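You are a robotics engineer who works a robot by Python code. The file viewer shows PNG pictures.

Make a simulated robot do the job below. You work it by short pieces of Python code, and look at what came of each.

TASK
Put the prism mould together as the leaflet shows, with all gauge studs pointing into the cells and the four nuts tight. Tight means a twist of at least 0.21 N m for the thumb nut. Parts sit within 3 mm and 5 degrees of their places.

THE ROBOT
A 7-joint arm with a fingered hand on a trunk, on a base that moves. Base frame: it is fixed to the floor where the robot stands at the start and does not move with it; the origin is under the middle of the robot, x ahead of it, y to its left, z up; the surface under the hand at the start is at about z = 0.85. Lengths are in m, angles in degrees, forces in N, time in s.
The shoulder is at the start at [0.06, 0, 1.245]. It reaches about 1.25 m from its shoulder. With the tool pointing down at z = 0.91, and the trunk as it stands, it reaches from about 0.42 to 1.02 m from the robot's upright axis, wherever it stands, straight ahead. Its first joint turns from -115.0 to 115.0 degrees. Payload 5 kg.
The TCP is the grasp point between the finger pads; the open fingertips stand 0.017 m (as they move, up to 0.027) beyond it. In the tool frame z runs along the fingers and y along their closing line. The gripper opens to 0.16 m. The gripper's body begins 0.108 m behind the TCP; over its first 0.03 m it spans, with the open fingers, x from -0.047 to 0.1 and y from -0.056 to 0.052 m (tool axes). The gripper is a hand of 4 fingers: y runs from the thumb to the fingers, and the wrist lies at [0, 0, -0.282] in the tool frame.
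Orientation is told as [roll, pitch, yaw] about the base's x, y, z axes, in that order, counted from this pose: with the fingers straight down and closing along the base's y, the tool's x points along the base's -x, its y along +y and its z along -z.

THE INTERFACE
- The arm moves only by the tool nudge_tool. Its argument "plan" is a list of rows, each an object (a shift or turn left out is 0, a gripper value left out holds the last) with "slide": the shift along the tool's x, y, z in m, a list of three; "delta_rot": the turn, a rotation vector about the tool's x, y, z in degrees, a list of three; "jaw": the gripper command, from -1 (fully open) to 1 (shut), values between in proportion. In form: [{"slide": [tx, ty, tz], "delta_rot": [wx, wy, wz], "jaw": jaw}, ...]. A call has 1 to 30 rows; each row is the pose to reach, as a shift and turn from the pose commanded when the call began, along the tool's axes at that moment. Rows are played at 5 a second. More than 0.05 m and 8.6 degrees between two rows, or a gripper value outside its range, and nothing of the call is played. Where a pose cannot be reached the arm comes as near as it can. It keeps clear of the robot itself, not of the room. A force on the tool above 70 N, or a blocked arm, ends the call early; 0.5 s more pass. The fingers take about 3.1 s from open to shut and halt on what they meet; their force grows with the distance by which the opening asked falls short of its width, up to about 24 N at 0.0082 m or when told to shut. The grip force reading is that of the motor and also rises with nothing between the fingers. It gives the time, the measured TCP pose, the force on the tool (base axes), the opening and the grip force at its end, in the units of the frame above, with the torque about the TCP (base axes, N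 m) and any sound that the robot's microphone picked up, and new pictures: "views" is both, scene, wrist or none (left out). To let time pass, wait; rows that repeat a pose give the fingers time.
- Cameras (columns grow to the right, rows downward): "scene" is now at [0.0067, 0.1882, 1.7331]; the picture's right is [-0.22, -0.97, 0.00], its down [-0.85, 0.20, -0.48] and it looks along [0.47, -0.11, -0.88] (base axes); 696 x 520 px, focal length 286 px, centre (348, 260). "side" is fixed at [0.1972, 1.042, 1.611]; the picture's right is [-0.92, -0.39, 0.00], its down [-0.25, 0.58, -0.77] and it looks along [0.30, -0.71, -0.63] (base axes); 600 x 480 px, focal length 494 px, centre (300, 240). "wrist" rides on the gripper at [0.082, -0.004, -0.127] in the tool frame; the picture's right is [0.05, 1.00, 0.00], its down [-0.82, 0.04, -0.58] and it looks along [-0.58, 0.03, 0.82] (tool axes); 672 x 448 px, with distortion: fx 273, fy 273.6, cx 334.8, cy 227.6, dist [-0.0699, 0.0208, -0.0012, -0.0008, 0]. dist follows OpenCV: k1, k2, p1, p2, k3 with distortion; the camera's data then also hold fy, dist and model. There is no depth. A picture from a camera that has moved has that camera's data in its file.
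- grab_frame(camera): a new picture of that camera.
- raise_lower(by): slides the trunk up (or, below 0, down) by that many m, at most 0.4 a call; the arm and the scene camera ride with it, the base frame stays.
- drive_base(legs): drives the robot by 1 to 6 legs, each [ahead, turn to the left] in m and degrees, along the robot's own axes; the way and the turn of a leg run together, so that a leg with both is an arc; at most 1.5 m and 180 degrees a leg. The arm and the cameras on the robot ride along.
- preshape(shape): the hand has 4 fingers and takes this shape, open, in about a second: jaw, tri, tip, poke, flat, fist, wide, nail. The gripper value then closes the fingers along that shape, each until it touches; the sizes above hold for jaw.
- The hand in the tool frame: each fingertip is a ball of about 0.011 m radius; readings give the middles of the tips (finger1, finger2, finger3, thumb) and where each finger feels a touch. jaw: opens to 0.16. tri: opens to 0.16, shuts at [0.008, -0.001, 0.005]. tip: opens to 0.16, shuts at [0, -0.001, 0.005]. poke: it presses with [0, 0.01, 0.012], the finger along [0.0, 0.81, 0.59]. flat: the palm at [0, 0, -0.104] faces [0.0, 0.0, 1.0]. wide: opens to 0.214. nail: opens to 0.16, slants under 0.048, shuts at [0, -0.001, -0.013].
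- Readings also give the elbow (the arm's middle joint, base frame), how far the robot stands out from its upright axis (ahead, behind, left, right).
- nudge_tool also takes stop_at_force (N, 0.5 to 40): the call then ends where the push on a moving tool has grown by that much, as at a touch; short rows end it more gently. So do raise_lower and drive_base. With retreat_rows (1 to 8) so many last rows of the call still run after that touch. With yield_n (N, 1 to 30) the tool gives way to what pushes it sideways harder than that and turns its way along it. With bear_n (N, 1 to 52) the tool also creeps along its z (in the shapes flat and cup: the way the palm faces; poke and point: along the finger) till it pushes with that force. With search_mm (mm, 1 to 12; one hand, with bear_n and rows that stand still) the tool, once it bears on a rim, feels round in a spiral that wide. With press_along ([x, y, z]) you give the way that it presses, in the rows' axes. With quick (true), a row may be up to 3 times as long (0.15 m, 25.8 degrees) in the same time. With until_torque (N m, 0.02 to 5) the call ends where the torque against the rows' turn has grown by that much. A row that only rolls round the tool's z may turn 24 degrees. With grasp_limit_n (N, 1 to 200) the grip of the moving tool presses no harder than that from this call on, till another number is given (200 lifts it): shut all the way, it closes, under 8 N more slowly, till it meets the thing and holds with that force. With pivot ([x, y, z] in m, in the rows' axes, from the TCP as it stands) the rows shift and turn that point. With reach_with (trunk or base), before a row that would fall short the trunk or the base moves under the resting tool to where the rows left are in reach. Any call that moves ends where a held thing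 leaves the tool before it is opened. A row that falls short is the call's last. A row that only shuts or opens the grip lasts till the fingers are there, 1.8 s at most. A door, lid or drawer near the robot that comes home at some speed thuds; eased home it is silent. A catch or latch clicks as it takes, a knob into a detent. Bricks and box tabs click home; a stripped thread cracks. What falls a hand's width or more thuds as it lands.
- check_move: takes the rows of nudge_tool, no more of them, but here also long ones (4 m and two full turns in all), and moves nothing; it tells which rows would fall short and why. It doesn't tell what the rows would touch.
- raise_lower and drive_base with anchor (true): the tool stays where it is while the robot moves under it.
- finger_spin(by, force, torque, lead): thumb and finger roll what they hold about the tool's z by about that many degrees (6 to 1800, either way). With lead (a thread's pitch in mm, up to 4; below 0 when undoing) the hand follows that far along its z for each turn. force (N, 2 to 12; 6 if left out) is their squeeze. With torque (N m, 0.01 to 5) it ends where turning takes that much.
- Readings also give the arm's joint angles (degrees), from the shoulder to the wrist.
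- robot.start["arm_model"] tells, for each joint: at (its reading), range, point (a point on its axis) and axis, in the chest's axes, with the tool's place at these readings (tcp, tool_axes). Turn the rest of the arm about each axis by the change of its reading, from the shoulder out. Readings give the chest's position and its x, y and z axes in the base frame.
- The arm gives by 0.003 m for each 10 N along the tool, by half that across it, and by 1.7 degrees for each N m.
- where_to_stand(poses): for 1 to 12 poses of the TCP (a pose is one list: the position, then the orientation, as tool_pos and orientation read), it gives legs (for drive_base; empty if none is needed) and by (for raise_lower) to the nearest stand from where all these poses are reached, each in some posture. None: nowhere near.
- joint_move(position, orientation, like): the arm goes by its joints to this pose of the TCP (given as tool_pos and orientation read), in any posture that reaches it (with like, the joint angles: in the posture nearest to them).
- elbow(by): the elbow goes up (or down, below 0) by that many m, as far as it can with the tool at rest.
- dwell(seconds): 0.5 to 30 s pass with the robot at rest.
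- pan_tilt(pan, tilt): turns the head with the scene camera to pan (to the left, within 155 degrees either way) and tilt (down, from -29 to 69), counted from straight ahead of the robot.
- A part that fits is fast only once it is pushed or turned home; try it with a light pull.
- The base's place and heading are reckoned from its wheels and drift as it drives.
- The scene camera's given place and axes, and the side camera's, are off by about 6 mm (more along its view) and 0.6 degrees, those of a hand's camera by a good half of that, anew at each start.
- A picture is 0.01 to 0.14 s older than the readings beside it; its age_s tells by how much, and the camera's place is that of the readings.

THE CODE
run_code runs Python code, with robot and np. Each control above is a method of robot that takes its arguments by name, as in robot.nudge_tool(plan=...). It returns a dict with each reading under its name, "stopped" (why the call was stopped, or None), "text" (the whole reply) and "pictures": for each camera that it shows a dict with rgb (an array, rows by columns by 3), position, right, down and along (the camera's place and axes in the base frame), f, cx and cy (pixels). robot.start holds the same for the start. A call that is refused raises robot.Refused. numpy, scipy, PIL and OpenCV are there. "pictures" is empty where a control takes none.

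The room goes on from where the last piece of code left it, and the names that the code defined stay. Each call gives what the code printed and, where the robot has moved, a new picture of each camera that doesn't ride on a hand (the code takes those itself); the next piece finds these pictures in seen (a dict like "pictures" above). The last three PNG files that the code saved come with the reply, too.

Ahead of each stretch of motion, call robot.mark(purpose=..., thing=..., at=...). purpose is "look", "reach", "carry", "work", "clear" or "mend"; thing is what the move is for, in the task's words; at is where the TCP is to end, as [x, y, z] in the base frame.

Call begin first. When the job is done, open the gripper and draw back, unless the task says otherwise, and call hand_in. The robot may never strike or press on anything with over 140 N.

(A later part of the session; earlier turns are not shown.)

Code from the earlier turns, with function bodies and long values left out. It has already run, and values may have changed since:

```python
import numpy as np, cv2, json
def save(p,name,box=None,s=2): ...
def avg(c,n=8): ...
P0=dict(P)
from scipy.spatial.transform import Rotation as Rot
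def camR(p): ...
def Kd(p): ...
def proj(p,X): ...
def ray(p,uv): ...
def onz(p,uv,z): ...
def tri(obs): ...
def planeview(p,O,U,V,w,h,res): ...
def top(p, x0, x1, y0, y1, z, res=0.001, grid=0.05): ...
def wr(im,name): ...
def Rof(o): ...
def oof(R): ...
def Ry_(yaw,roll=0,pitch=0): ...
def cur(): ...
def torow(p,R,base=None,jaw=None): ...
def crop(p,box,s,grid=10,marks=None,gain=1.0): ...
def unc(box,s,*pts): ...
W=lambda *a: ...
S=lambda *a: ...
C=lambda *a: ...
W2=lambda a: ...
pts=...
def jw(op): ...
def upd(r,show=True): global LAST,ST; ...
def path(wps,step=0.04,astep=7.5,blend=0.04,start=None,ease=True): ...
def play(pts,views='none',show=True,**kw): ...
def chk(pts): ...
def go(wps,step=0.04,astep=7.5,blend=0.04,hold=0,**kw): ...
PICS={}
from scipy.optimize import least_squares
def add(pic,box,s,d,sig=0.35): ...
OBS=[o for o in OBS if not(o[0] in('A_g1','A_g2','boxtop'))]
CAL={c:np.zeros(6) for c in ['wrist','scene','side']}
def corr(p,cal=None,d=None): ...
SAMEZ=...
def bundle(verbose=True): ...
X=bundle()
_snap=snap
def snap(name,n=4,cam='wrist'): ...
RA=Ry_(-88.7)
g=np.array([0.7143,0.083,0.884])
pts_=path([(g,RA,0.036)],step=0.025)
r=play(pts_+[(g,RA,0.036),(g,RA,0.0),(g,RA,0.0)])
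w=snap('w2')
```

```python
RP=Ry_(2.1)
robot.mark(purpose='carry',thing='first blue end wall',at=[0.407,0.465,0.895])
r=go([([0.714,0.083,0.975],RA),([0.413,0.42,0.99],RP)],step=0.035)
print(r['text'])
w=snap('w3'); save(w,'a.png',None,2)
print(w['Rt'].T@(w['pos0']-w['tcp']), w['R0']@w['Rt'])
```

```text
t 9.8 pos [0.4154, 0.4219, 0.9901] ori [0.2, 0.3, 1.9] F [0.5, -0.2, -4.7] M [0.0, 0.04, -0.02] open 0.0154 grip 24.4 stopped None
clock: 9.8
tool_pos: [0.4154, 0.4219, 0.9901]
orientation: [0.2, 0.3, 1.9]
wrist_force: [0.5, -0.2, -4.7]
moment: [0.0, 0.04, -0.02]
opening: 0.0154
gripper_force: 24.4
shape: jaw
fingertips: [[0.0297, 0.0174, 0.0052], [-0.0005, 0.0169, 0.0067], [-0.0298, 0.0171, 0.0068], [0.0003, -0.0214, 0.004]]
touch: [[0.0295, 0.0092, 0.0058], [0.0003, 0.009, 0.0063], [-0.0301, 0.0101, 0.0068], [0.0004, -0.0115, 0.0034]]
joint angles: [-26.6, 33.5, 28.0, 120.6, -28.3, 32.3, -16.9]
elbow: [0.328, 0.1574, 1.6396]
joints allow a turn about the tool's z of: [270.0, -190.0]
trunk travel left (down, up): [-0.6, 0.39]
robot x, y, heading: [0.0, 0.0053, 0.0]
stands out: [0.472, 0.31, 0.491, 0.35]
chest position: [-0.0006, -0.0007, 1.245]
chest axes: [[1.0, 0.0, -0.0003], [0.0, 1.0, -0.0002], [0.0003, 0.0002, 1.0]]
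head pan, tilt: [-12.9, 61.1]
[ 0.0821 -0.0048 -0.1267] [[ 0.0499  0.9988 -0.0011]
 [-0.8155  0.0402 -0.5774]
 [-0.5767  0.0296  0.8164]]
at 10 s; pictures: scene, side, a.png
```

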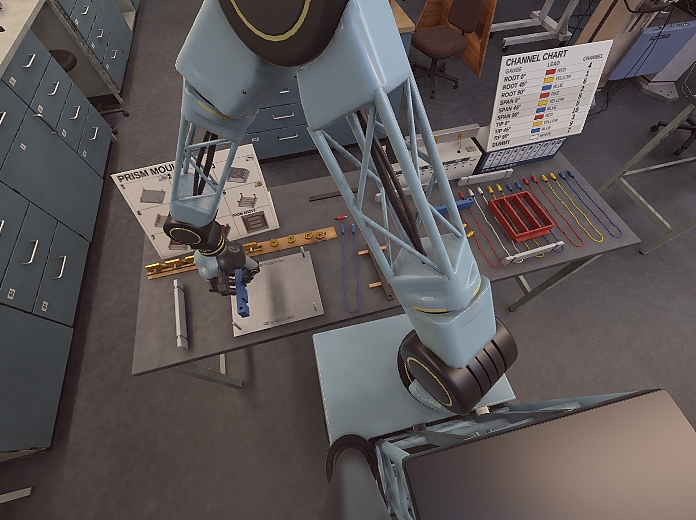

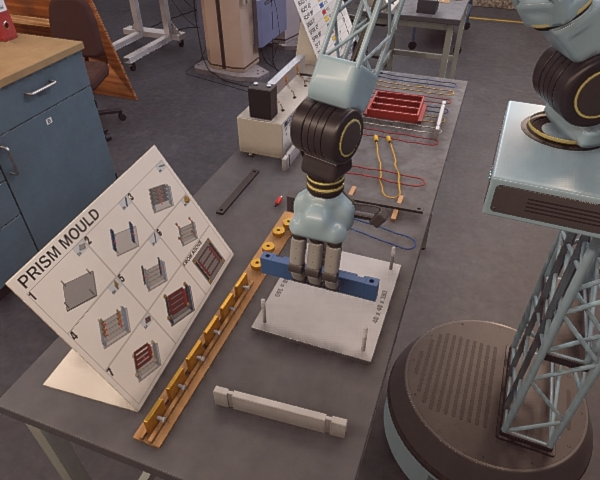

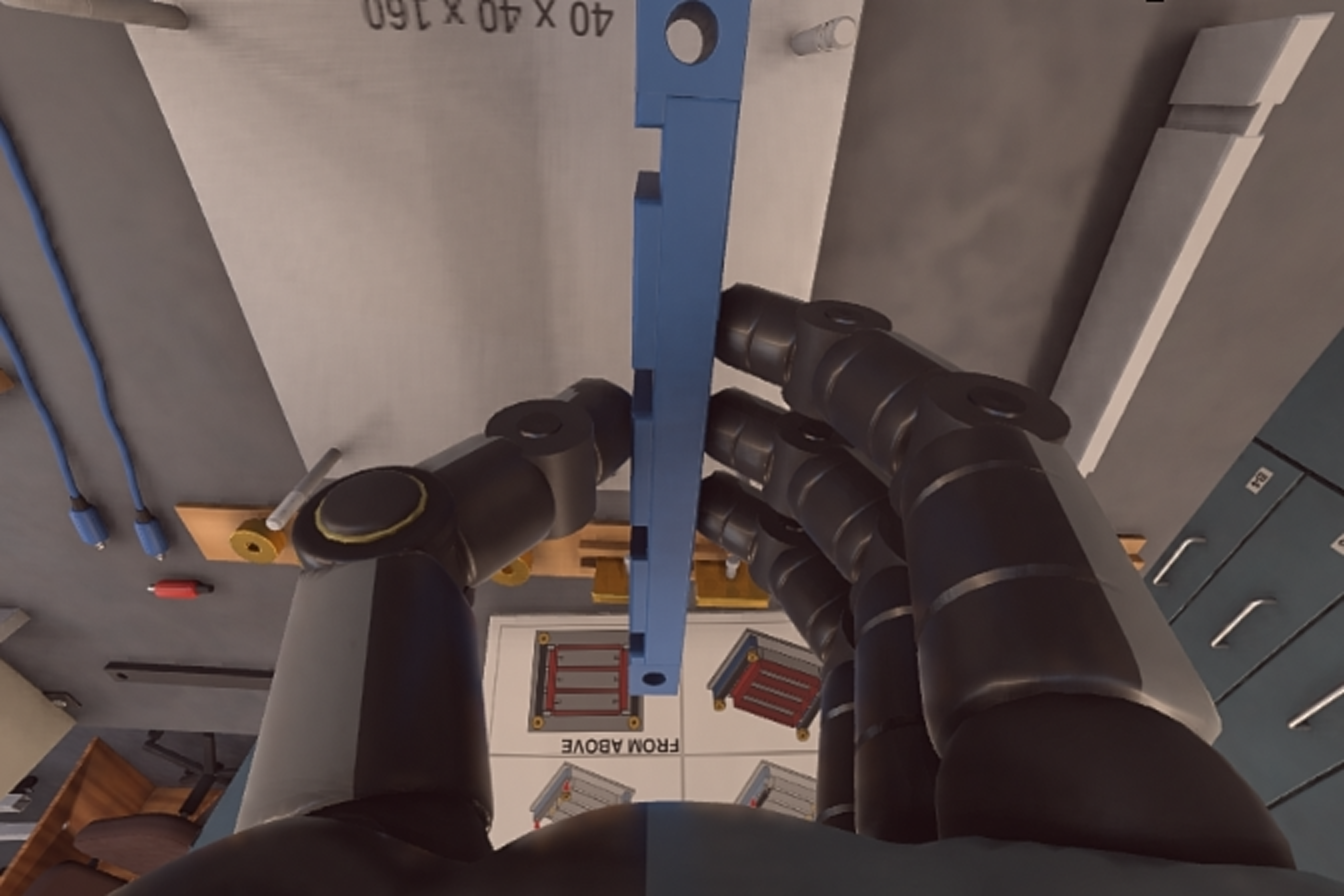

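```python
wr(crop(w,(300,0,440,80),9,grid=10,gain=1.2),'a.png')
wr(crop(w,(40,210,200,360),8,grid=10,gain=1.2),'b.png')
a=crop(w,(50,0,130,50),8,grid=10,gain=1.2); b=crop(w,(290,310,370,360),8,grid=10,gain=1.2)
c=crop(PICS['w2'],(290,310,370,360),8,grid=10,gain=1.2); d=crop(PICS['w2'],(305,0,385,50),8,grid=10,gain=1.2)
wr(np.vstack([np.hstack([a,b]),np.hstack([c,d])]),'c.png')
```

```text
at 10 s; pictures: a.png, b.png, c.png
```

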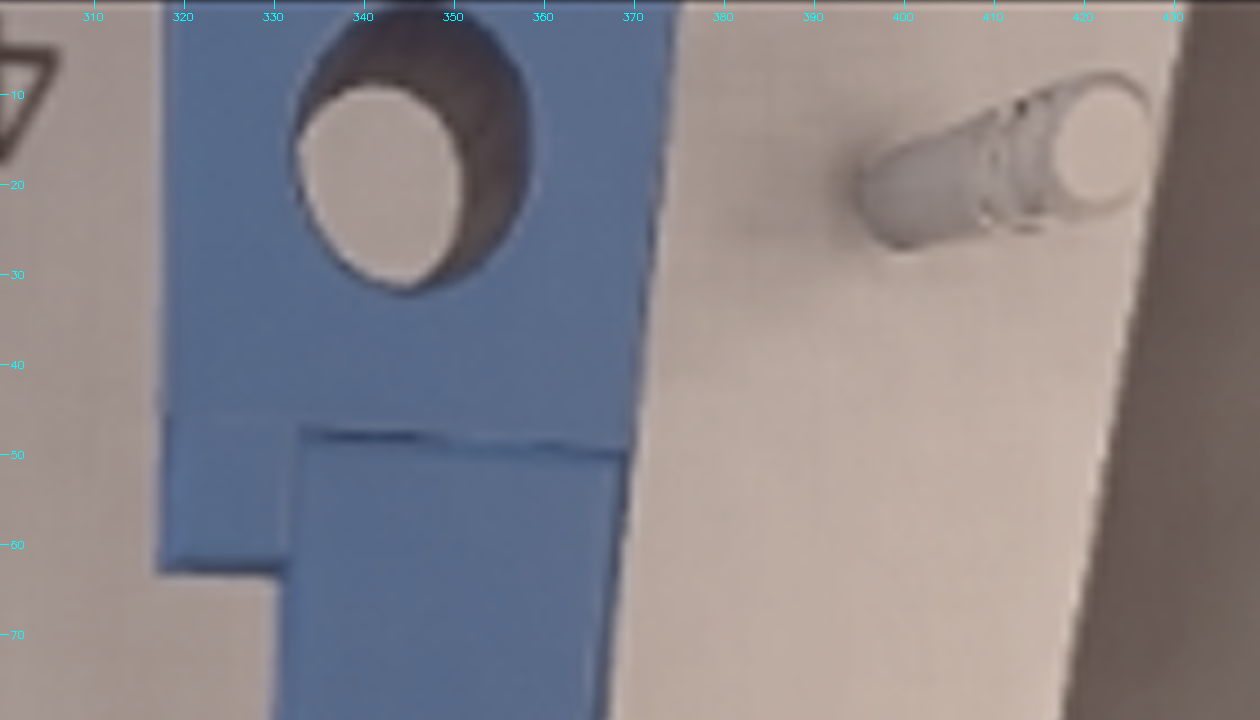

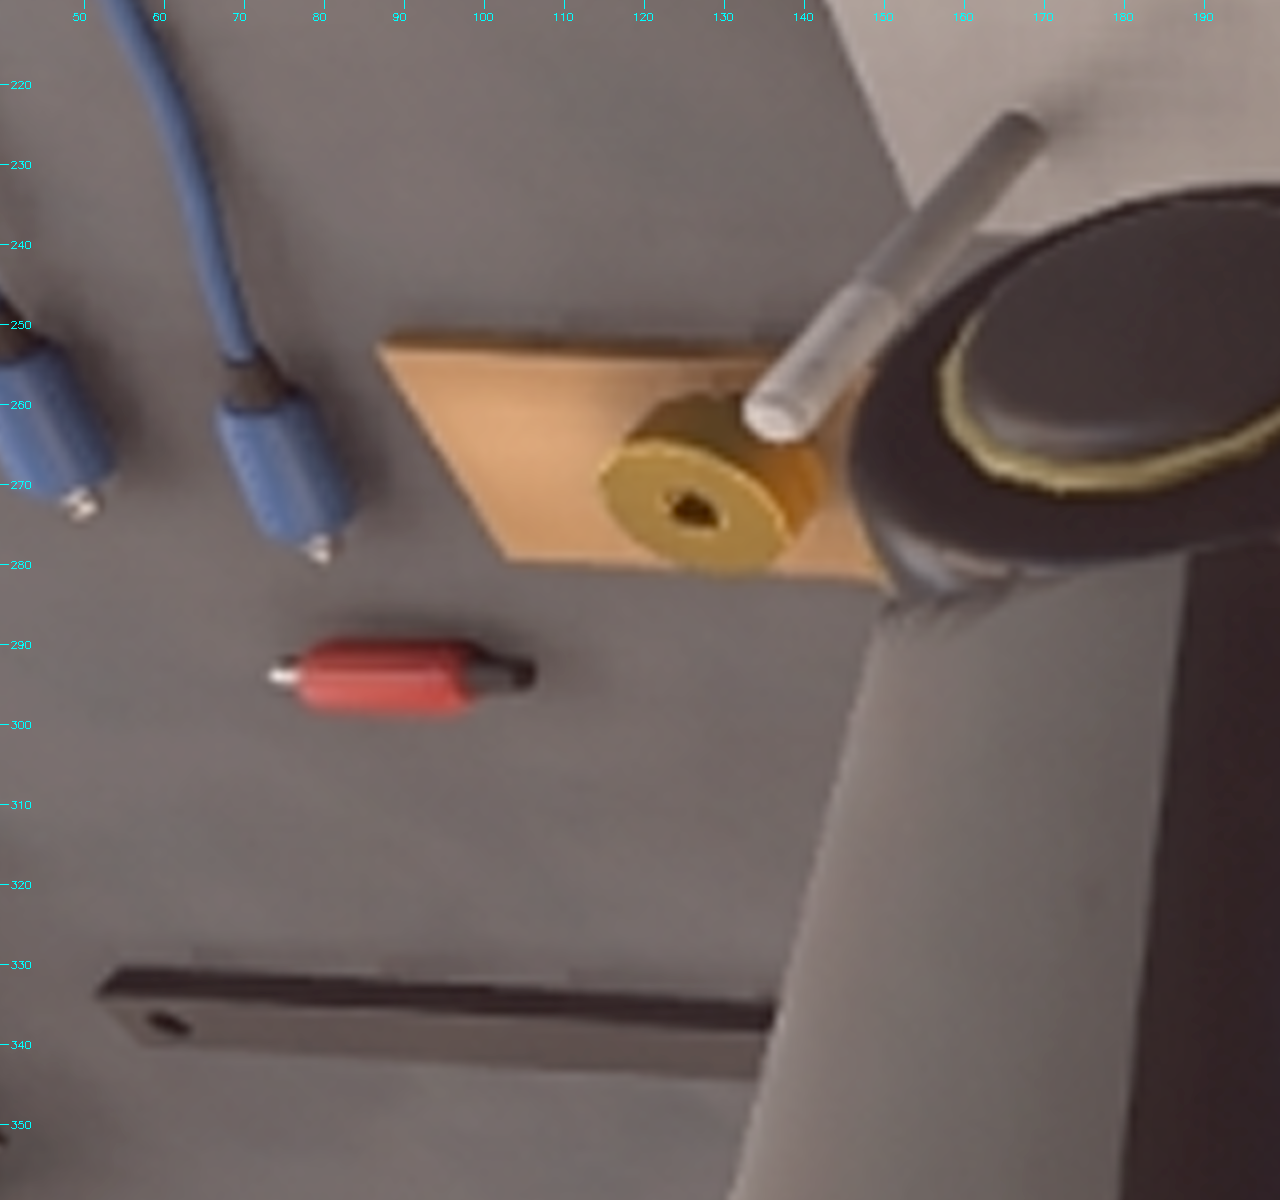

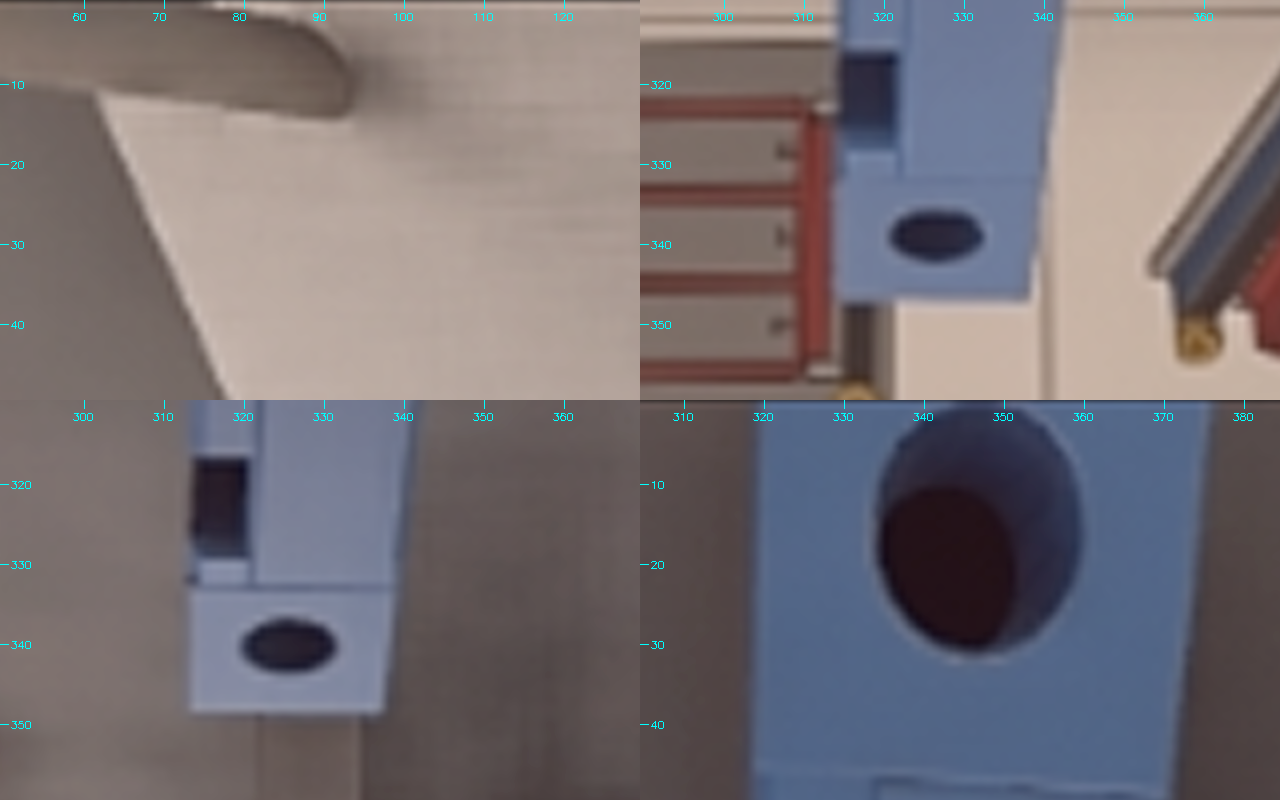

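```python
add('w3',(300,0),9,dict(NLtop=(1103,144)))
add('w3',(40,210),8,dict(FRtop=(773,422),stripNR=(377,349),stripFR=(505,558),nut4=(692,511),plugRtip=(267,676),plugB1=(322,560),plugB2=(84,516),bar_holeR=(169,1024)))
add('w3',(300,0),9,dict(NLb=(899,196)),0.6)
add('w3',(40,210),8,dict(FRb=(1018,131)),0.6)
add('w2',(0,0),2,dict(stripNR=(246,289),stripFR=(411,292),peg=(264,143),nut4=(139,24),bar_holeL=(1002,105.5),bar_cL=(1061,49),bar_cL2=(977,43),plugB1=(431,393),bar2_hF=(140.5,553),plugR1=(585,730),boxbot=(708,734)),0.5)
X=bundle()
for k in ['NLtop','FLtop','FRtop','NRtop','A_holeL','A_holeR','pFL','boxbot','nut4','stripFR']: print(k,X[k])
from scipy.ndimage import map_coordinates, gaussian_filter
def seg(a,b,n=None,sp=0.003):
    a=np.array(a,float);b=np.array(b,float)
    n=n or max(2,int(np.linalg.norm(b-a)/sp))
    t=(np.arange(n)+.5)/n
    return np.c_[a+(b-a)*t[:,None],np.tile((b-a)/np.linalg.norm(b-a),(n,1))]
def circ(c,r,n=24,a0=0,a1=360):
    t=np.radians(a0+(a1-a0)*(np.arange(n)+.5)/n)
    return np.c_[c[0]+r*np.cos(t),c[1]+r*np.sin(t),np.full(n,c[2]),-np.sin(t),np.cos(t),np.zeros(n)]
def xf(E,p,R): return np.c_[E[:,:3]@R.T+p,E[:,3:]@R.T]
def findedges(p,E,rng,thr=4):
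    if 'f32' not in p: p['f32']=gaussian_filter(p['rgb'].astype(np.float32),(0.5,0.5,0))
    im=p['f32']; uv=proj(p,E[:,:3]); t=proj(p,E[:,:3]+E[:,3:]*1e-4)-uv; t/=np.linalg.norm(t,axis=1)[:,None]; n=np.c_[-t[:,1],t[:,0]]
    s=np.arange(-rng-1,rng+1.01,0.25)
    prof=0
    for k in (-0.7,0,0.7):
        q=np.nan_to_num(uv[:,None]+s[None,:,None]*n[:,None]+k*t[:,None],nan=-5)
        prof=prof+np.stack([map_coordinates(im[...,c],[q[...,1],q[...,0]],order=1,mode='nearest') for c in range(3)],-1)/3
    g=np.linalg.norm(prof[:,4:]-prof[:,:-4],axis=2)/np.sqrt(3); sc=s[2:-2]
    gw=g*np.exp(-0.5*(sc/(rng*1.2))**2)
    i=gw.argmax(1); ok=(i>1)&(i<len(sc)-2); i=np.clip(i,2,len(sc)-3); ar=np.arange(len(i))
    gg=np.stack([g[ar,i+k] for k in range(-2,3)],1); gm=gg-gg.min(1)[:,None]*0.9
    off=sc[i]+(gm*np.arange(-2,3)*.25).sum(1)/np.maximum(gm.sum(1),1e-6)
    H,Wd=im.shape[:2]
    ok&=(g[ar,i]>thr)&(uv[:,0]>1.5)&(uv[:,0]<Wd-2.5)&(uv[:,1]>1.5)&(uv[:,1]<H-2.5)
    if 'mask' in p:
        u=np.nan_to_num(uv,nan=0); ok&=~p['mask'][np.clip(u[:,1],0,H-1).astype(int),np.clip(u[:,0],0,Wd-1).astype(int)]
    return uv+off[:,None]*n,n,ok
def efit(model,x0,sig,pics,rngs=(5,3,2,1.5,1.5),thr=4,verbose=True,extra=None):
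    """model(x,pic)-> edge samples in base frame"""
    x0=np.array(x0,float); x=x0.copy(); sig=np.array(sig,float)
    for rng in rngs:
        M=[findedges(p,model(x,p),rng,thr) for p in pics]
        def f(z):
            xx=x0+z*sig
            r=[(((proj(p,model(xx,p)[:,:3])-m[0])*m[1]).sum(1))[m[2]]/0.5 for p,m in zip(pics,M)]
            return np.concatenate(r)
        def F(z):
            r=f(z); c=max(rng*0.5,0.8); r=np.sign(r)*c*np.sqrt(np.log1p((r/c)**2))
            return np.r_[r,z,extra(x0+z*sig) if extra else []]
        s=least_squares(F,(x-x0)/sig,diff_step=None,x_scale=1.0); x=x0+s.x*sig
    r=f(s.x)*0.5; sd=np.sqrt(np.diag(np.linalg.inv(s.jac.T@s.jac)))*sig
    if verbose: print('fit',x.round(4),'\n sd',sd.round(4),'n',len(r),'med',np.median(abs(r)).round(2),'inl',(abs(r)<0.6).mean().round(2))
    return x
def show(p,E,box=None,s=2,gain=1.2,col=(0,255,0)):
    box=box or (0,0,p['rgb'].shape[1],p['rgb'].shape[0])
    im=crop(p,box,s,grid=20 if s>2 else 50,gain=gain)
    uv=proj(p,E[:,:3]); uv=uv[np.isfinite(uv).all(1)]
    for u in uv:
        q=((u-np.array(box[:2])+.5)*s-.5)
        if abs(q).max()<5000: cv2.circle(im,(int(q[0]*16),int(q[1]*16)),16 if s<4 else 22,col,-1,cv2.LINE_AA,4)
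    return im
def pose6(x): return np.array(x[:3]),Rot.from_euler('xyz',x[3:6],degrees=True).as_matrix()
# blue wall: origin bottom centre, x along, grooves on -y
def blue_top(L=0.11,W=0.010,gw=0.0068,gd=0.0055,hr=0.00465,H=0.04,sgn=1):
    E=[seg([-L,W,H],[L,W,H]),seg([L,-W,H],[L,W,H],8),seg([-L,-W,H],[-L,W,H],8),circ([0.1,0,H],hr),circ([-0.1,0,H],hr)]
    b=[-L]+[v for c in(-.075,-.025,.025,.075) for v in (c-gw,c+gw)]+[L]
    for i in range(0,10,2): E.append(seg([b[i],-W,H],[b[i+1],-W,H],8))
    for c in(-.075,-.025,.025,.075):
        E.append(seg([c-gw,-W+gd,H],[c+gw,-W+gd,H],4))
        E.append(seg([c-gw,-W,H],[c-gw,-W+gd,H],2))
    E=np.vstack(E); E[:,[1,4]]*=sgn
    return E
def mA(x,p): return xf(np.vstack([blue_top(*x[6:11]),circ([-0.1,0,0],x[10],10,-100,60)]),*pose6(x))
xA=efit(mA,[0.4254,0.421,0.958,0,0,2,0.11,0.01,0.0068,0.0055,0.00465],[.003,.003,.003,1,1,1,.001,.0005,.0005,.0005,.0003],[w])
wr(show(w,mA(xA,w),(280,0,400,130),8),'a.png'); wr(show(w,mA(xA,w),(280,170,400,360),6),'b.png')
```

```text
cost 38.57825938678261 142
{'wrist': array([ 2.0548, -0.0773, -1.6765, -0.1647, -0.3495, -0.1361]), 'scene': array([-1.8793, -2.2393, -0.1299, -0.0932, -0.2932, -0.0583]), 'side': array([-1.7309,  3.5862,  0.1215, -0.0876, -0.0561,  0.183 ])}
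sd [0.59 1.55 2.19 0.1  0.09 0.1  3.24 3.09 2.85 0.17 0.18 0.14 2.55 2.8  3.03 0.12 0.12 0.13]
NLtop [0.3165 0.4642 0.9266]
FLtop [0.5167 0.4711 0.9266]
FRtop [0.526  0.2355 0.9266]
NRtop [0.3262 0.2268 0.9266]
A_holeL [0.7116 0.1723 0.8908]
A_holeR [ 0.7161 -0.0279  0.8908]
pFL [0.5352 0.4942 0.8644]
boxbot [ 0.753  -0.14    0.8524]
nut4 [0.5988 0.1668 0.8754]
stripFR [0.636  0.1073 0.8564]
Traceback (most recent call last):
  File "code14", line 73, in <module>
    xA=efit(mA,[0.4254,0.421,0.958,0,0,2,0.11,0.01,0.0068,0.0055,0.00465],[.003,.003,.003,1,1,1,.001,.0005,.0005,.0005,.0003],[w])
  File "code14", line 49, in efit
    s=least_squares(F,(x-x0)/sig,diff_step=None,x_scale=1.0); x=x0+s.x*sig
  File "code14", line 47, in F
    r=f(z); c=max(rng*0.5,0.8); r=np.sign(r)*c*np.sqrt(np.log1p((r/c)**2))
  File "code14", line 44, in f
    r=[(((proj(p,model(xx,p)[:,:3])-m[0])*m[1]).sum(1))[m[2]]/0.5 for p,m in zip(pics,M)]
          ~~~~~~~~~~~~~~~~~~~~~~~~~^~~~~
ValueError: operands could not be broadcast together with shapes (212,2) (211,2)
at 10 s; pictures: none, as the robot has not moved
```

```python
def blue_top(L=0.11,W=0.010,gw=0.0068,gd=0.0055,hr=0.00465,H=0.04,sgn=1):
    E=[seg([-L,W,H],[L,W,H],70),seg([L,-W,H],[L,W,H],8),seg([-L,-W,H],[-L,W,H],8),circ([0.1,0,H],hr),circ([-0.1,0,H],hr)]
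    b=[-L]+[v for c in(-.075,-.025,.025,.075) for v in (c-gw,c+gw)]+[L]
    for i in range(0,10,2): E.append(seg([b[i],-W,H],[b[i+1],-W,H],8))
    for c in(-.075,-.025,.025,.075):
        E.append(seg([c-gw,-W+gd,H],[c+gw,-W+gd,H],4))
        E.append(seg([c-gw,-W,H],[c-gw,-W+gd,H],2))
    E=np.vstack(E); E[:,[1,4]]*=sgn
    return E
def mA(x,p): return xf(np.vstack([blue_top(*x[6:11]),circ([-0.1,0,0],x[10],12,90,270)]),*pose6(x))
xA=efit(mA,[0.4254,0.421,0.958,0,0,2,0.11,0.01,0.0068,0.0055,0.00465],[.003,.003,.003,1,1,1,.001,.0005,.0005,.0005,.0003],[w])
wr(np.hstack([show(w,mA(xA,w),(290,0,390,150),6),show(w,mA(xA,w),(290,205,390,355),6)]),'a.png')
# plate: origin centre of top face
def plate(hx=0.12,hy=0.139,sy=0.118,sh=0.062,sr=0.004):
    E=[seg([-hx,hy,0],[-0.01,hy,0],40),seg([-hx+.025,-hy,0],[hx-.01,-hy,0],70),circ([-0.1,sy,sh],sr-.001,16),circ([-0.1,sy,0],sr,8,200,340)]
    return np.vstack(E)
def studsides(p,c,z0,z1,r=0.004,n=10):
    d=np.array(c[:2])-p['position'][:2]; d/=np.linalg.norm(d); t=np.array([-d[1],d[0]])*r
    return np.vstack([seg([*(c[:2]+s*t),z0],[*(c[:2]+s*t),z1],n) for s in(1,-1)])
def mP(x,p):
    o=np.array(x[:3]);R=Rot.from_euler('z',x[3],degrees=True).as_matrix()
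    E=[xf(plate(0.12,x[4],x[5],x[6],x[7]),o,R)]
    for a,b in[(-.1,1),(.1,-1)]:
        c=o+R@[a,b*x[5],0]; E.append(studsides(p,c,o[2]+.003,o[2]+0.038,x[7]))
    E.append(xf(circ([.1,-x[5],x[6]],x[7]-.001,12),o,R))
    return np.vstack(E)
xP=efit(mP,[0.4213,0.3494,0.8644,2.1,0.139,0.118,0.062,0.004],[.002,.002,.001,.5,.001,.001,.001,.0003],[w])
wr(show(w,mP(xP,w),(40,0,460,280),3),'b.png')
Rz=lambda a: Rot.from_euler('z',a,degrees=True).as_matrix()
for a,b in[(-.1,1),(.1,1),(.1,-1),(-.1,-1)]: print(xP[:3]+Rz(xP[3])@[a,b*xP[5],xP[6]])
```

```text
fit [ 0.4249  0.4211  0.9576 -1.2295  0.505   1.7342  0.1117  0.0099  0.0063  0.0054  0.0046] 
 sd [0.0001 0.0001 0.0002 0.1618 0.1508 0.0239 0.0004 0.     0.0003 0.0001 0.    ] n 187 med 0.18 inl 0.9
fit [0.4211 0.3498 0.8651 2.2003 0.139  0.1181 0.0621 0.0039] 
 sd [0.0001 0.0001 0.0005 0.0512 0.0003 0.0002 0.0004 0.    ] n 181 med 0.07 inl 0.96
[0.3166 0.464  0.9272]
[0.5165 0.4716 0.9272]
[0.5255 0.2357 0.9272]
[0.3257 0.228  0.9272]
at 10 s; pictures: a.png, b.png
```

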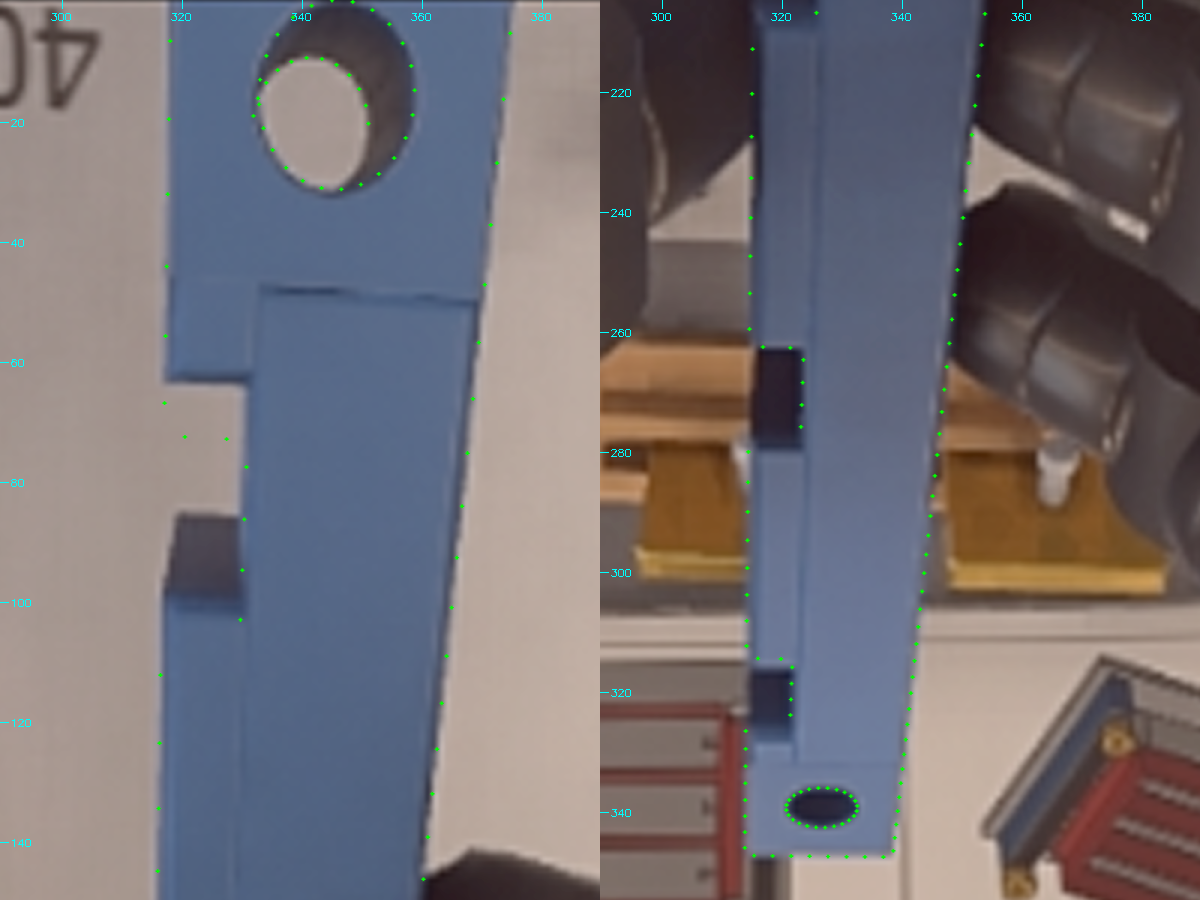

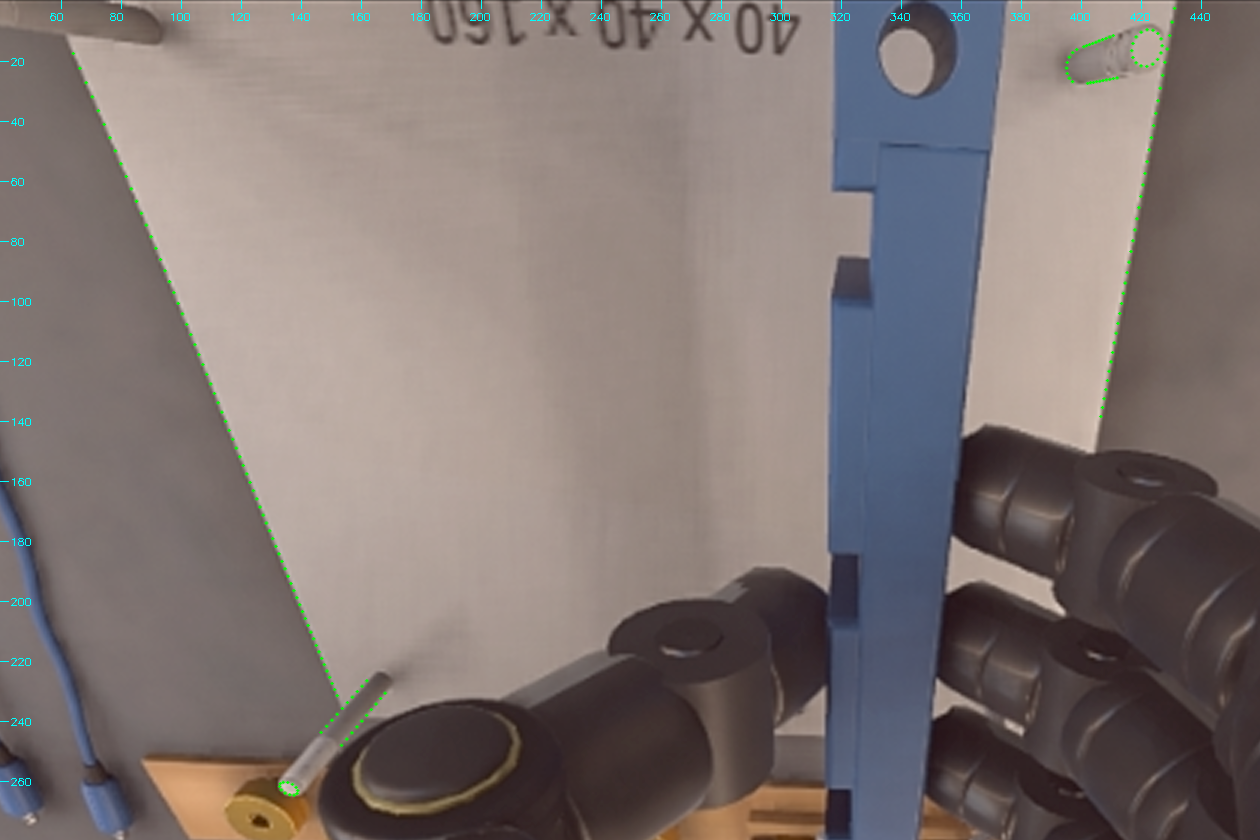

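```python
def blue_top(L=0.1115,W=0.010,gw=0.0066,gd=0.0055,hr=0.0046,pt=0.051,H=0.04,sgn=1):
    cs=np.array([-1.5,-.5,.5,1.5])*pt
    E=[seg([-L,W,H],[L,W,H],70),seg([L,-W,H],[L,W,H],8),seg([-L,-W,H],[-L,W,H],8),circ([0.1,0,H],hr),circ([-0.1,0,H],hr)]
    b=[-L]+[v for c in cs for v in (c-gw,c+gw)]+[L]
    for i in range(0,10,2): E.append(seg([b[i],-W,H],[b[i+1],-W,H],8))
    for c in cs:
        E.append(seg([c-gw,-W+gd,H],[c+gw,-W+gd,H],4))
        E.append(seg([c-gw,-W+.001,H],[c-gw,-W+gd-.001,H],3)); E.append(seg([c+gw,-W+.001,H],[c+gw,-W+gd-.001,H],3))
    E=np.vstack(E); E[:,[1,4]]*=sgn
    return E
def mA(x,p): return xf(np.vstack([blue_top(*x[6:12]),circ([-0.1,0,0],x[10],12,90,270)]),*pose6(x))
xA=efit(mA,[*xA[:6],0.1117,0.01,0.0068,0.0055,0.0046,0.0515],[.001,.001,.001,1,1,1,.001,.0005,.0005,.0005,.0003,.001],[w])
def toolfor(xo,pt,Rt,pic=None):
    po,Ro=pose6(xo); pc,Rc=(pic['tcp'],pic['Rt']) if pic else cur()
    D=Rt@Ro.T
    return np.array(pt)+D@(pc-po),D@Rc
PL=xP[:3].copy(); RPL=Rz(xP[3])
def pl(a,b,c=0): return PL+RPL@np.array([a,b,c])
pT,RT=toolfor(xA,pl(0,0.118,0.062+0.005),RPL); print(pT,oof(RT))
r=go([(pT+[0,0,0.012],RT),(pT,RT)],step=0.025,blend=0.012)
w=snap('w4')
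xA2=efit(mA,[*pl(0,0.118,0.067),0,0,xP[3],*xA[6:]],[.002,.002,.002,1,1,1]+[1e-5]*6,[w])
print('in plate frame',RPL.T@(xA2[:3]-PL))
E=np.vstack([mA(xA2,w),xf(circ([-.1,.118,.062],.003),PL,RPL)])
wr(show(w,E,(300,0,440,80),9),'a.png'); save(w,'b.png')
```

```text
fit [ 0.4249  0.421   0.9576 -1.2743  0.5492  1.7325  0.1118  0.0099  0.007   0.0055  0.0046  0.0517] 
 sd [0.0001 0.0001 0.0001 0.1596 0.0904 0.0234 0.0003 0.     0.0001 0.0001 0.     0.0001] n 208 med 0.19 inl 0.89
[0.4067 0.4678 0.9645] [ 1.4727 -0.2529  2.3622]
t 11.1 pos [0.4063, 0.4668, 0.9645] ori [0.9, -0.1, 2.3] F [-0.4, 0.3, -4.3] M [0.0, 0.0, 0.02] open 0.0154 grip 23.7 stopped None
fit [ 0.4172  0.467   0.9331 -0.5135  0.068   2.152   0.1118  0.0099  0.007   0.0055  0.0046  0.0517] 
 sd [0.0001 0.0001 0.0001 0.1971 0.0685 0.0242 0.     0.     0.     0.     0.     0.    ] n 206 med 0.26 inl 0.83
in plate frame [0.0006 0.1172 0.068 ]
at 11 s; pictures: scene, side, a.png, b.png
```

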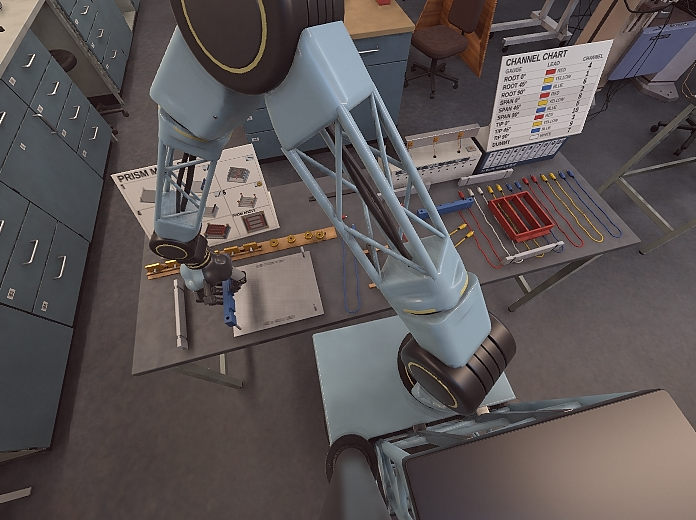

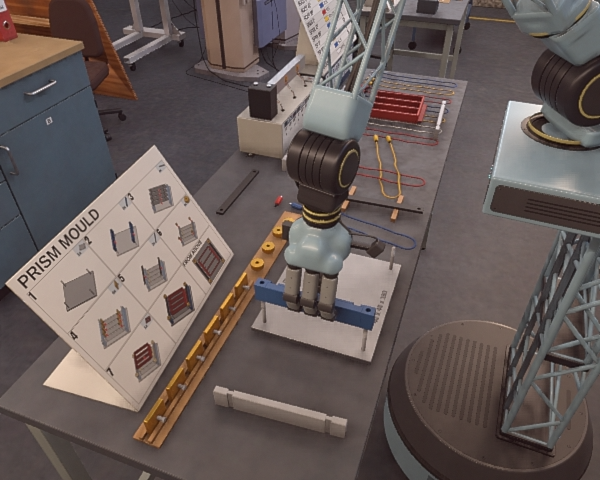

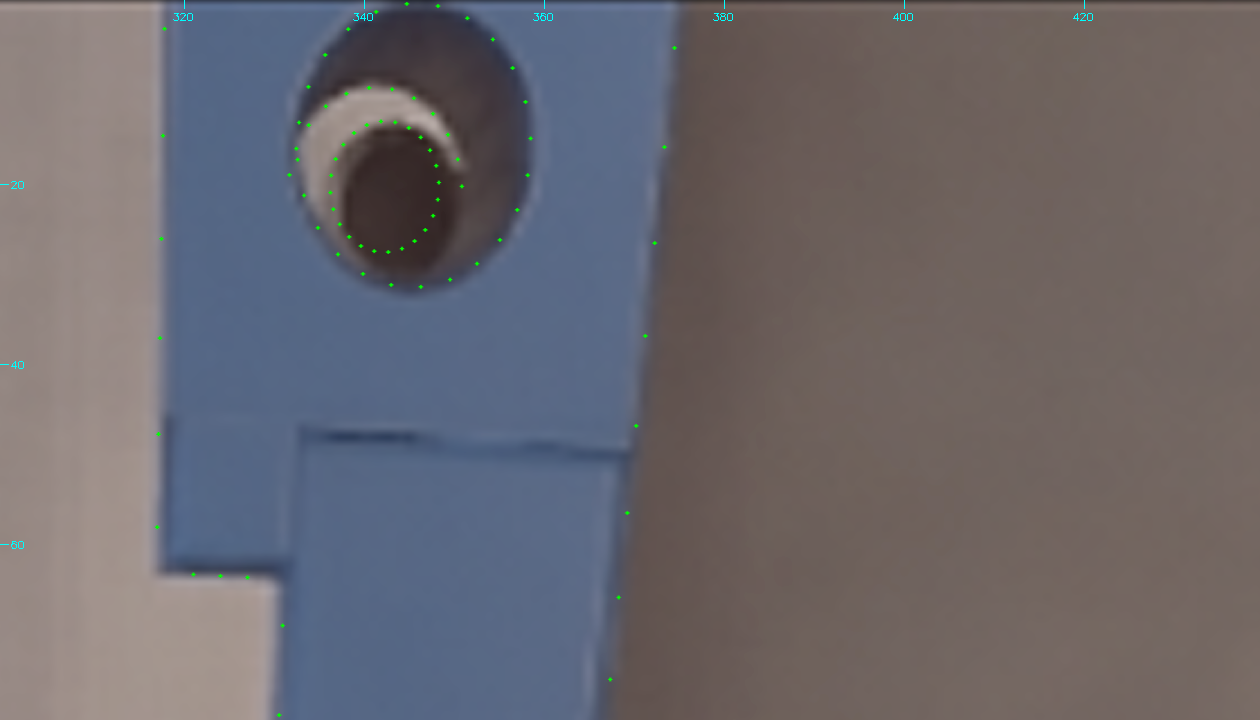

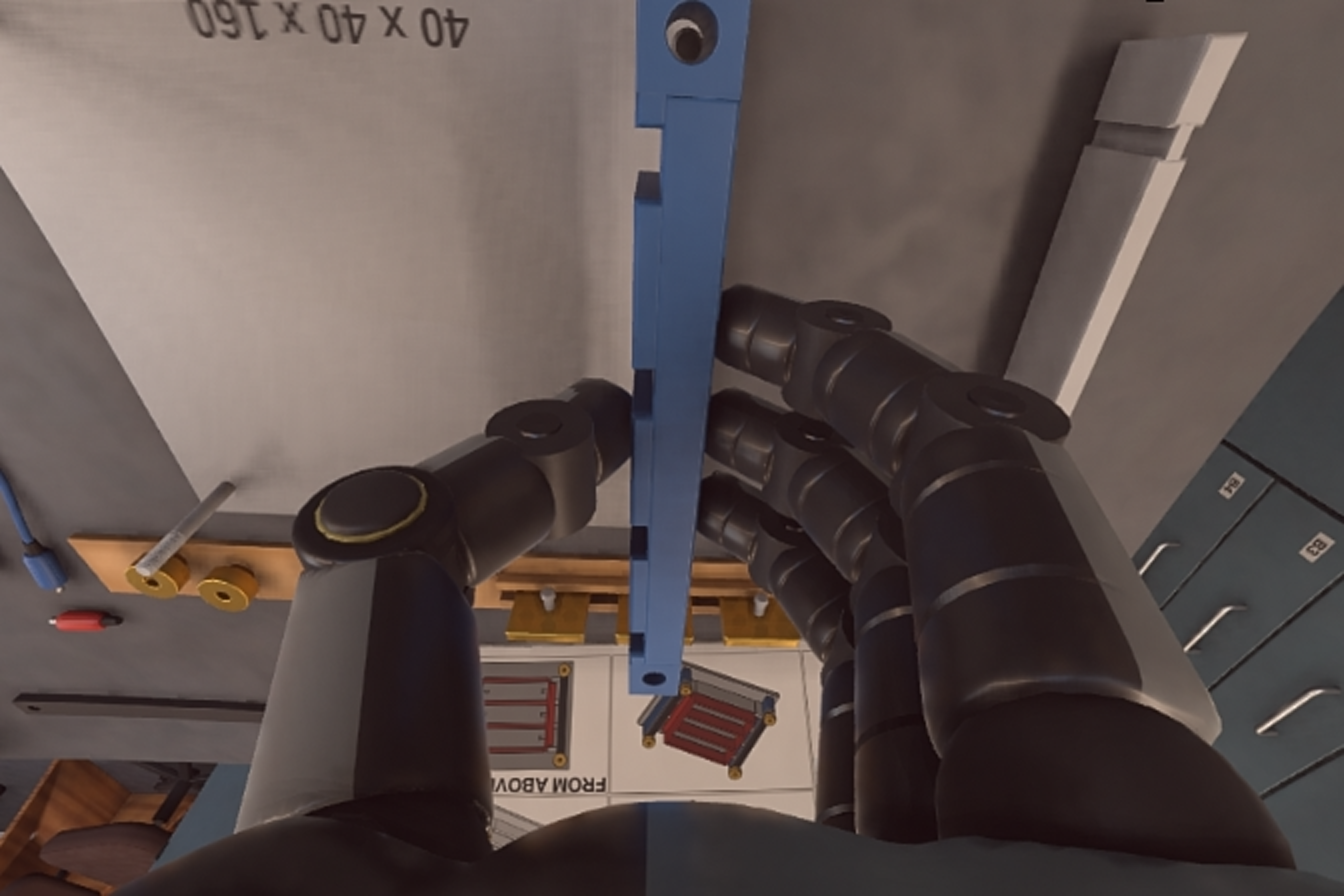

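```python
def carry_pose(xo,p1,p2):
    po,Ro=pose6(xo); D=camR(p2).T@camR(p1)
    return np.r_[p2['position']+D@(po-p1['position']),Rot.from_matrix(D@Ro).as_euler('xyz',degrees=True)]
xA4=carry_pose(xA,PICS['w3'],w)
def mP2(x,p):
    o=np.array(x[:3]);R=Rz(x[3]); c=o+R@[.1,-.118,0]
    return np.vstack([xf(np.vstack([seg([-.06,-.139,0],[.11,-.139,0],50),seg([.12,-.11,0],[.12,-.06,0],15),circ([-.1,.118,.062],.003,24,70,330)]),o,R),studsides(p,c,o[2]+.003,o[2]+0.038,.0039)])
xP4=efit(mP2,[PL[0]+.0005,PL[1]+.0005,PL[2],xP[3]],[.002,.002,.0005,.3],[w],rngs=(3,2,1.5))
print(xA4, Rz(xP4[3]).T@(xA4[:3]-xP4[:3]))
pT,RT=toolfor(xA4,xP4[:3]+Rz(xP4[3])@[0,.118,.0635],Rz(xP4[3])); print(pT,oof(RT),cur()[0])
pts_=[(pT+[0,0,.002],RT)]+[(pT-[0,0,d],RT) for d in np.r_[0,.003,.006,np.arange(.011,.062,.005),.063,.065,.067]]
r=play(pts_,stop_at_force=8)
print(r['text'])
w=snap('w5'); save(w,'b.png')
```

```text
fit [0.4213 0.3504 0.8668 2.2478] 
 sd [0.0001 0.0001 0.0001 0.0316] n 102 med 0.2 inl 0.84
[ 0.4171  0.467   0.9332 -0.5645  0.0344  2.1454] [0.0004 0.1166 0.0663]
[0.4059 0.4678 0.9617] [ 1.4644 -0.1359  2.4011] [0.4063 0.4668 0.9645]
t 15.6 pos [0.4057, 0.4692, 0.8982] ori [1.8, -0.4, 2.4] F [-0.2, -0.9, -1.4] M [0.01, 0.03, 0.0] open 0.0156 grip 24.2 stopped stopped in row 18: the force on the tool changed by as much as was asked; the commanded pose now lies on the row's line, as far along as the tool got
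clock: 15.6
tool_pos: [0.4057, 0.4692, 0.8982]
orientation: [1.8, -0.4, 2.4]
wrist_force: [-0.2, -0.9, -1.4]
moment: [0.01, 0.03, 0.0]
opening: 0.0156
gripper_force: 24.2
shape: jaw
fingertips: [[0.0297, 0.0174, 0.0052], [-0.0003, 0.0164, 0.0062], [-0.0293, 0.0163, 0.006], [0.0003, -0.0214, 0.004]]
touch: [[0.0298, 0.0089, 0.0063], [0.0004, 0.0084, 0.006], [-0.0295, 0.0093, 0.0059], [0.0002, -0.0106, 0.0033]]
joint angles: [-36.4, 43.6, 20.5, 116.6, -34.1, 23.8, -9.4]
elbow: [0.3515, 0.233, 1.5792]
joints allow a turn about the tool's z of: [270.0, -190.0]
trunk travel left (down, up): [-0.601, 0.389]
robot x, y, heading: [0.0, 0.0053, 0.0]
stands out: [0.465, 0.31, 0.537, 0.35]
chest position: [-0.0008, -0.0006, 1.2449]
chest axes: [[1.0, 0.0, -0.0001], [0.0, 1.0, -0.0003], [0.0001, 0.0003, 1.0]]
head pan, tilt: [-12.9, 61.1]
stopped in row 18: the force on the tool changed by as much as was asked; the commanded pose now lies on the row's line, as far along as the tool got
clock: 15.6
tool_pos: [0.4057, 0.4692, 0.8982]
orientation: [1.8, -0.4, 2.4]
wrist_force: [-0.2, -0.9, -1.4]
moment: [0.01, 0.03, 0.0]
opening: 0.0156
gripper_force: 24.2
shape: jaw
fingertips: [[0.0297, 0.0174, 0.0052], [-0.0003, 0.0164, 0.0062], [-0.0293, 0.0163, 0.006], [0.0003, -0.0214, 0.004]]
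touch: [[0.0298, 0.0089, 0.0063], [0.0004, 0.0084, 0.006], [-0.0295, 0.0093, 0.0059], [0.0002, -0.0106, 0.0033]]
joint angles: [-36.4, 43.6, 20.5, 116.6, -34.1, 23.8, -9.4]
elbow: [0.3515, 0.233, 1.5792]
joints allow a turn about the tool's z of: [270.0, -190.0]
trunk travel left (down, up): [-0.601, 0.389]
robot x, y, heading: [0.0, 0.0053, 0.0]
stands out: [0.465, 0.31, 0.537, 0.35]
chest position: [-0.0008, -0.0006, 1.2449]
chest axes: [[1.0, 0.0, -0.0001], [0.0, 1.0, -0.0003], [0.0001, 0.0003, 1.0]]
head pan, tilt: [-12.9, 61.1]
stopped in row 18: the force on the tool changed by as much as was asked; the commanded pose now lies on the row's line, as far along as the tool got
at 16 s; pictures: scene, side, b.png
```

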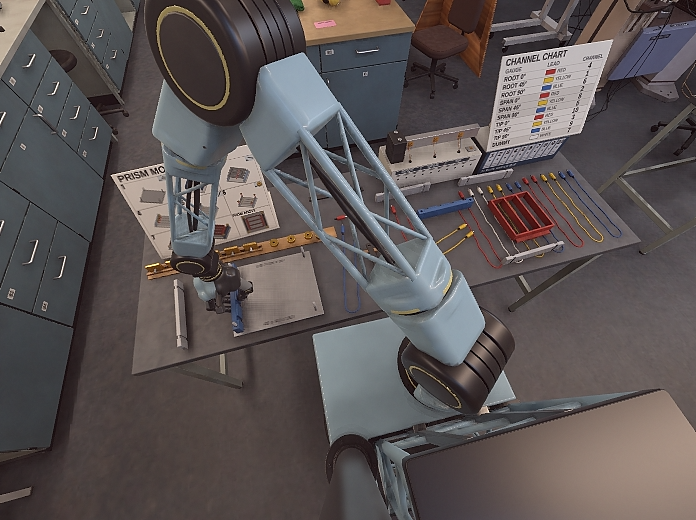

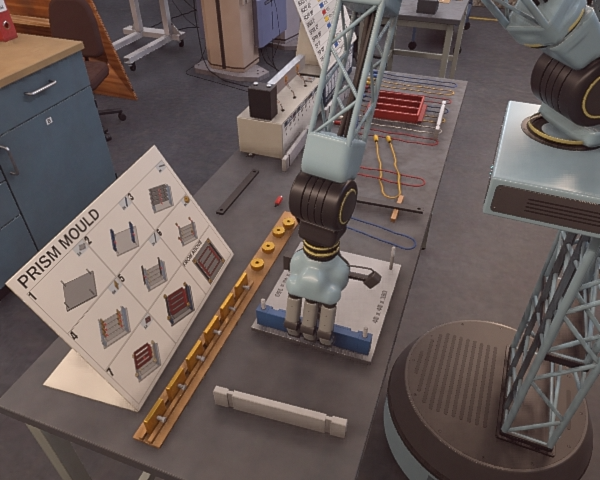

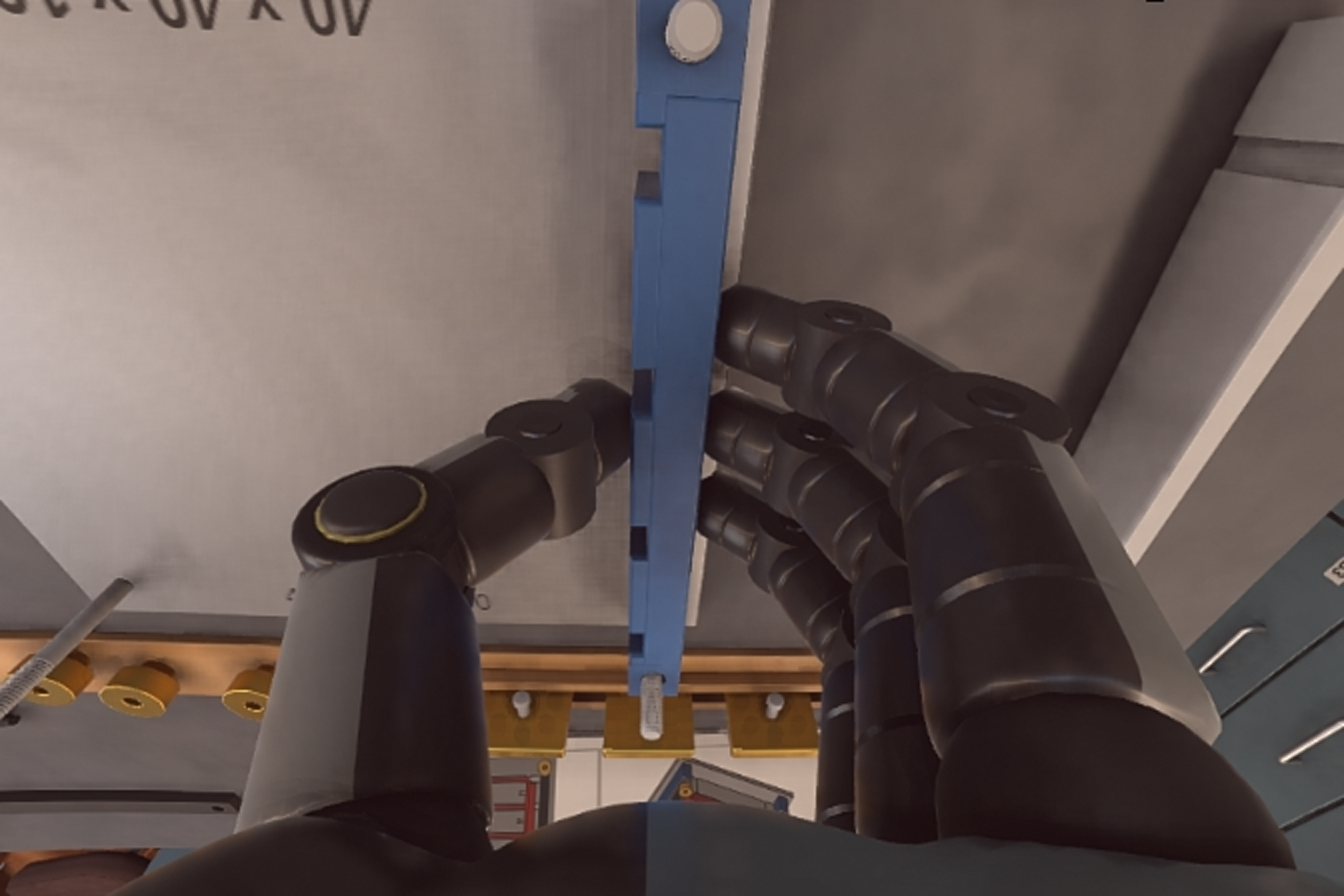

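```python
sc=snap('scene1',8,'scene'); sd_=snap('side1',8,'side')
print(sc['pos0'],PICS['scene0']['pos0'])
wr(top(sc,0.28,0.88,-0.75,0.05,0.891,res=0.0006),'a.png')
wr(top(sd_,0.28,0.88,-0.75,0.05,0.891,res=0.0006),'b.png')
wr(crop(sc,(360,130,600,290),6,grid=20),'c.png')
```

```text
[0.0067 0.1885 1.7336] [0.0067 0.1882 1.7331]
at 16 s; pictures: a.png, b.png, c.png
```

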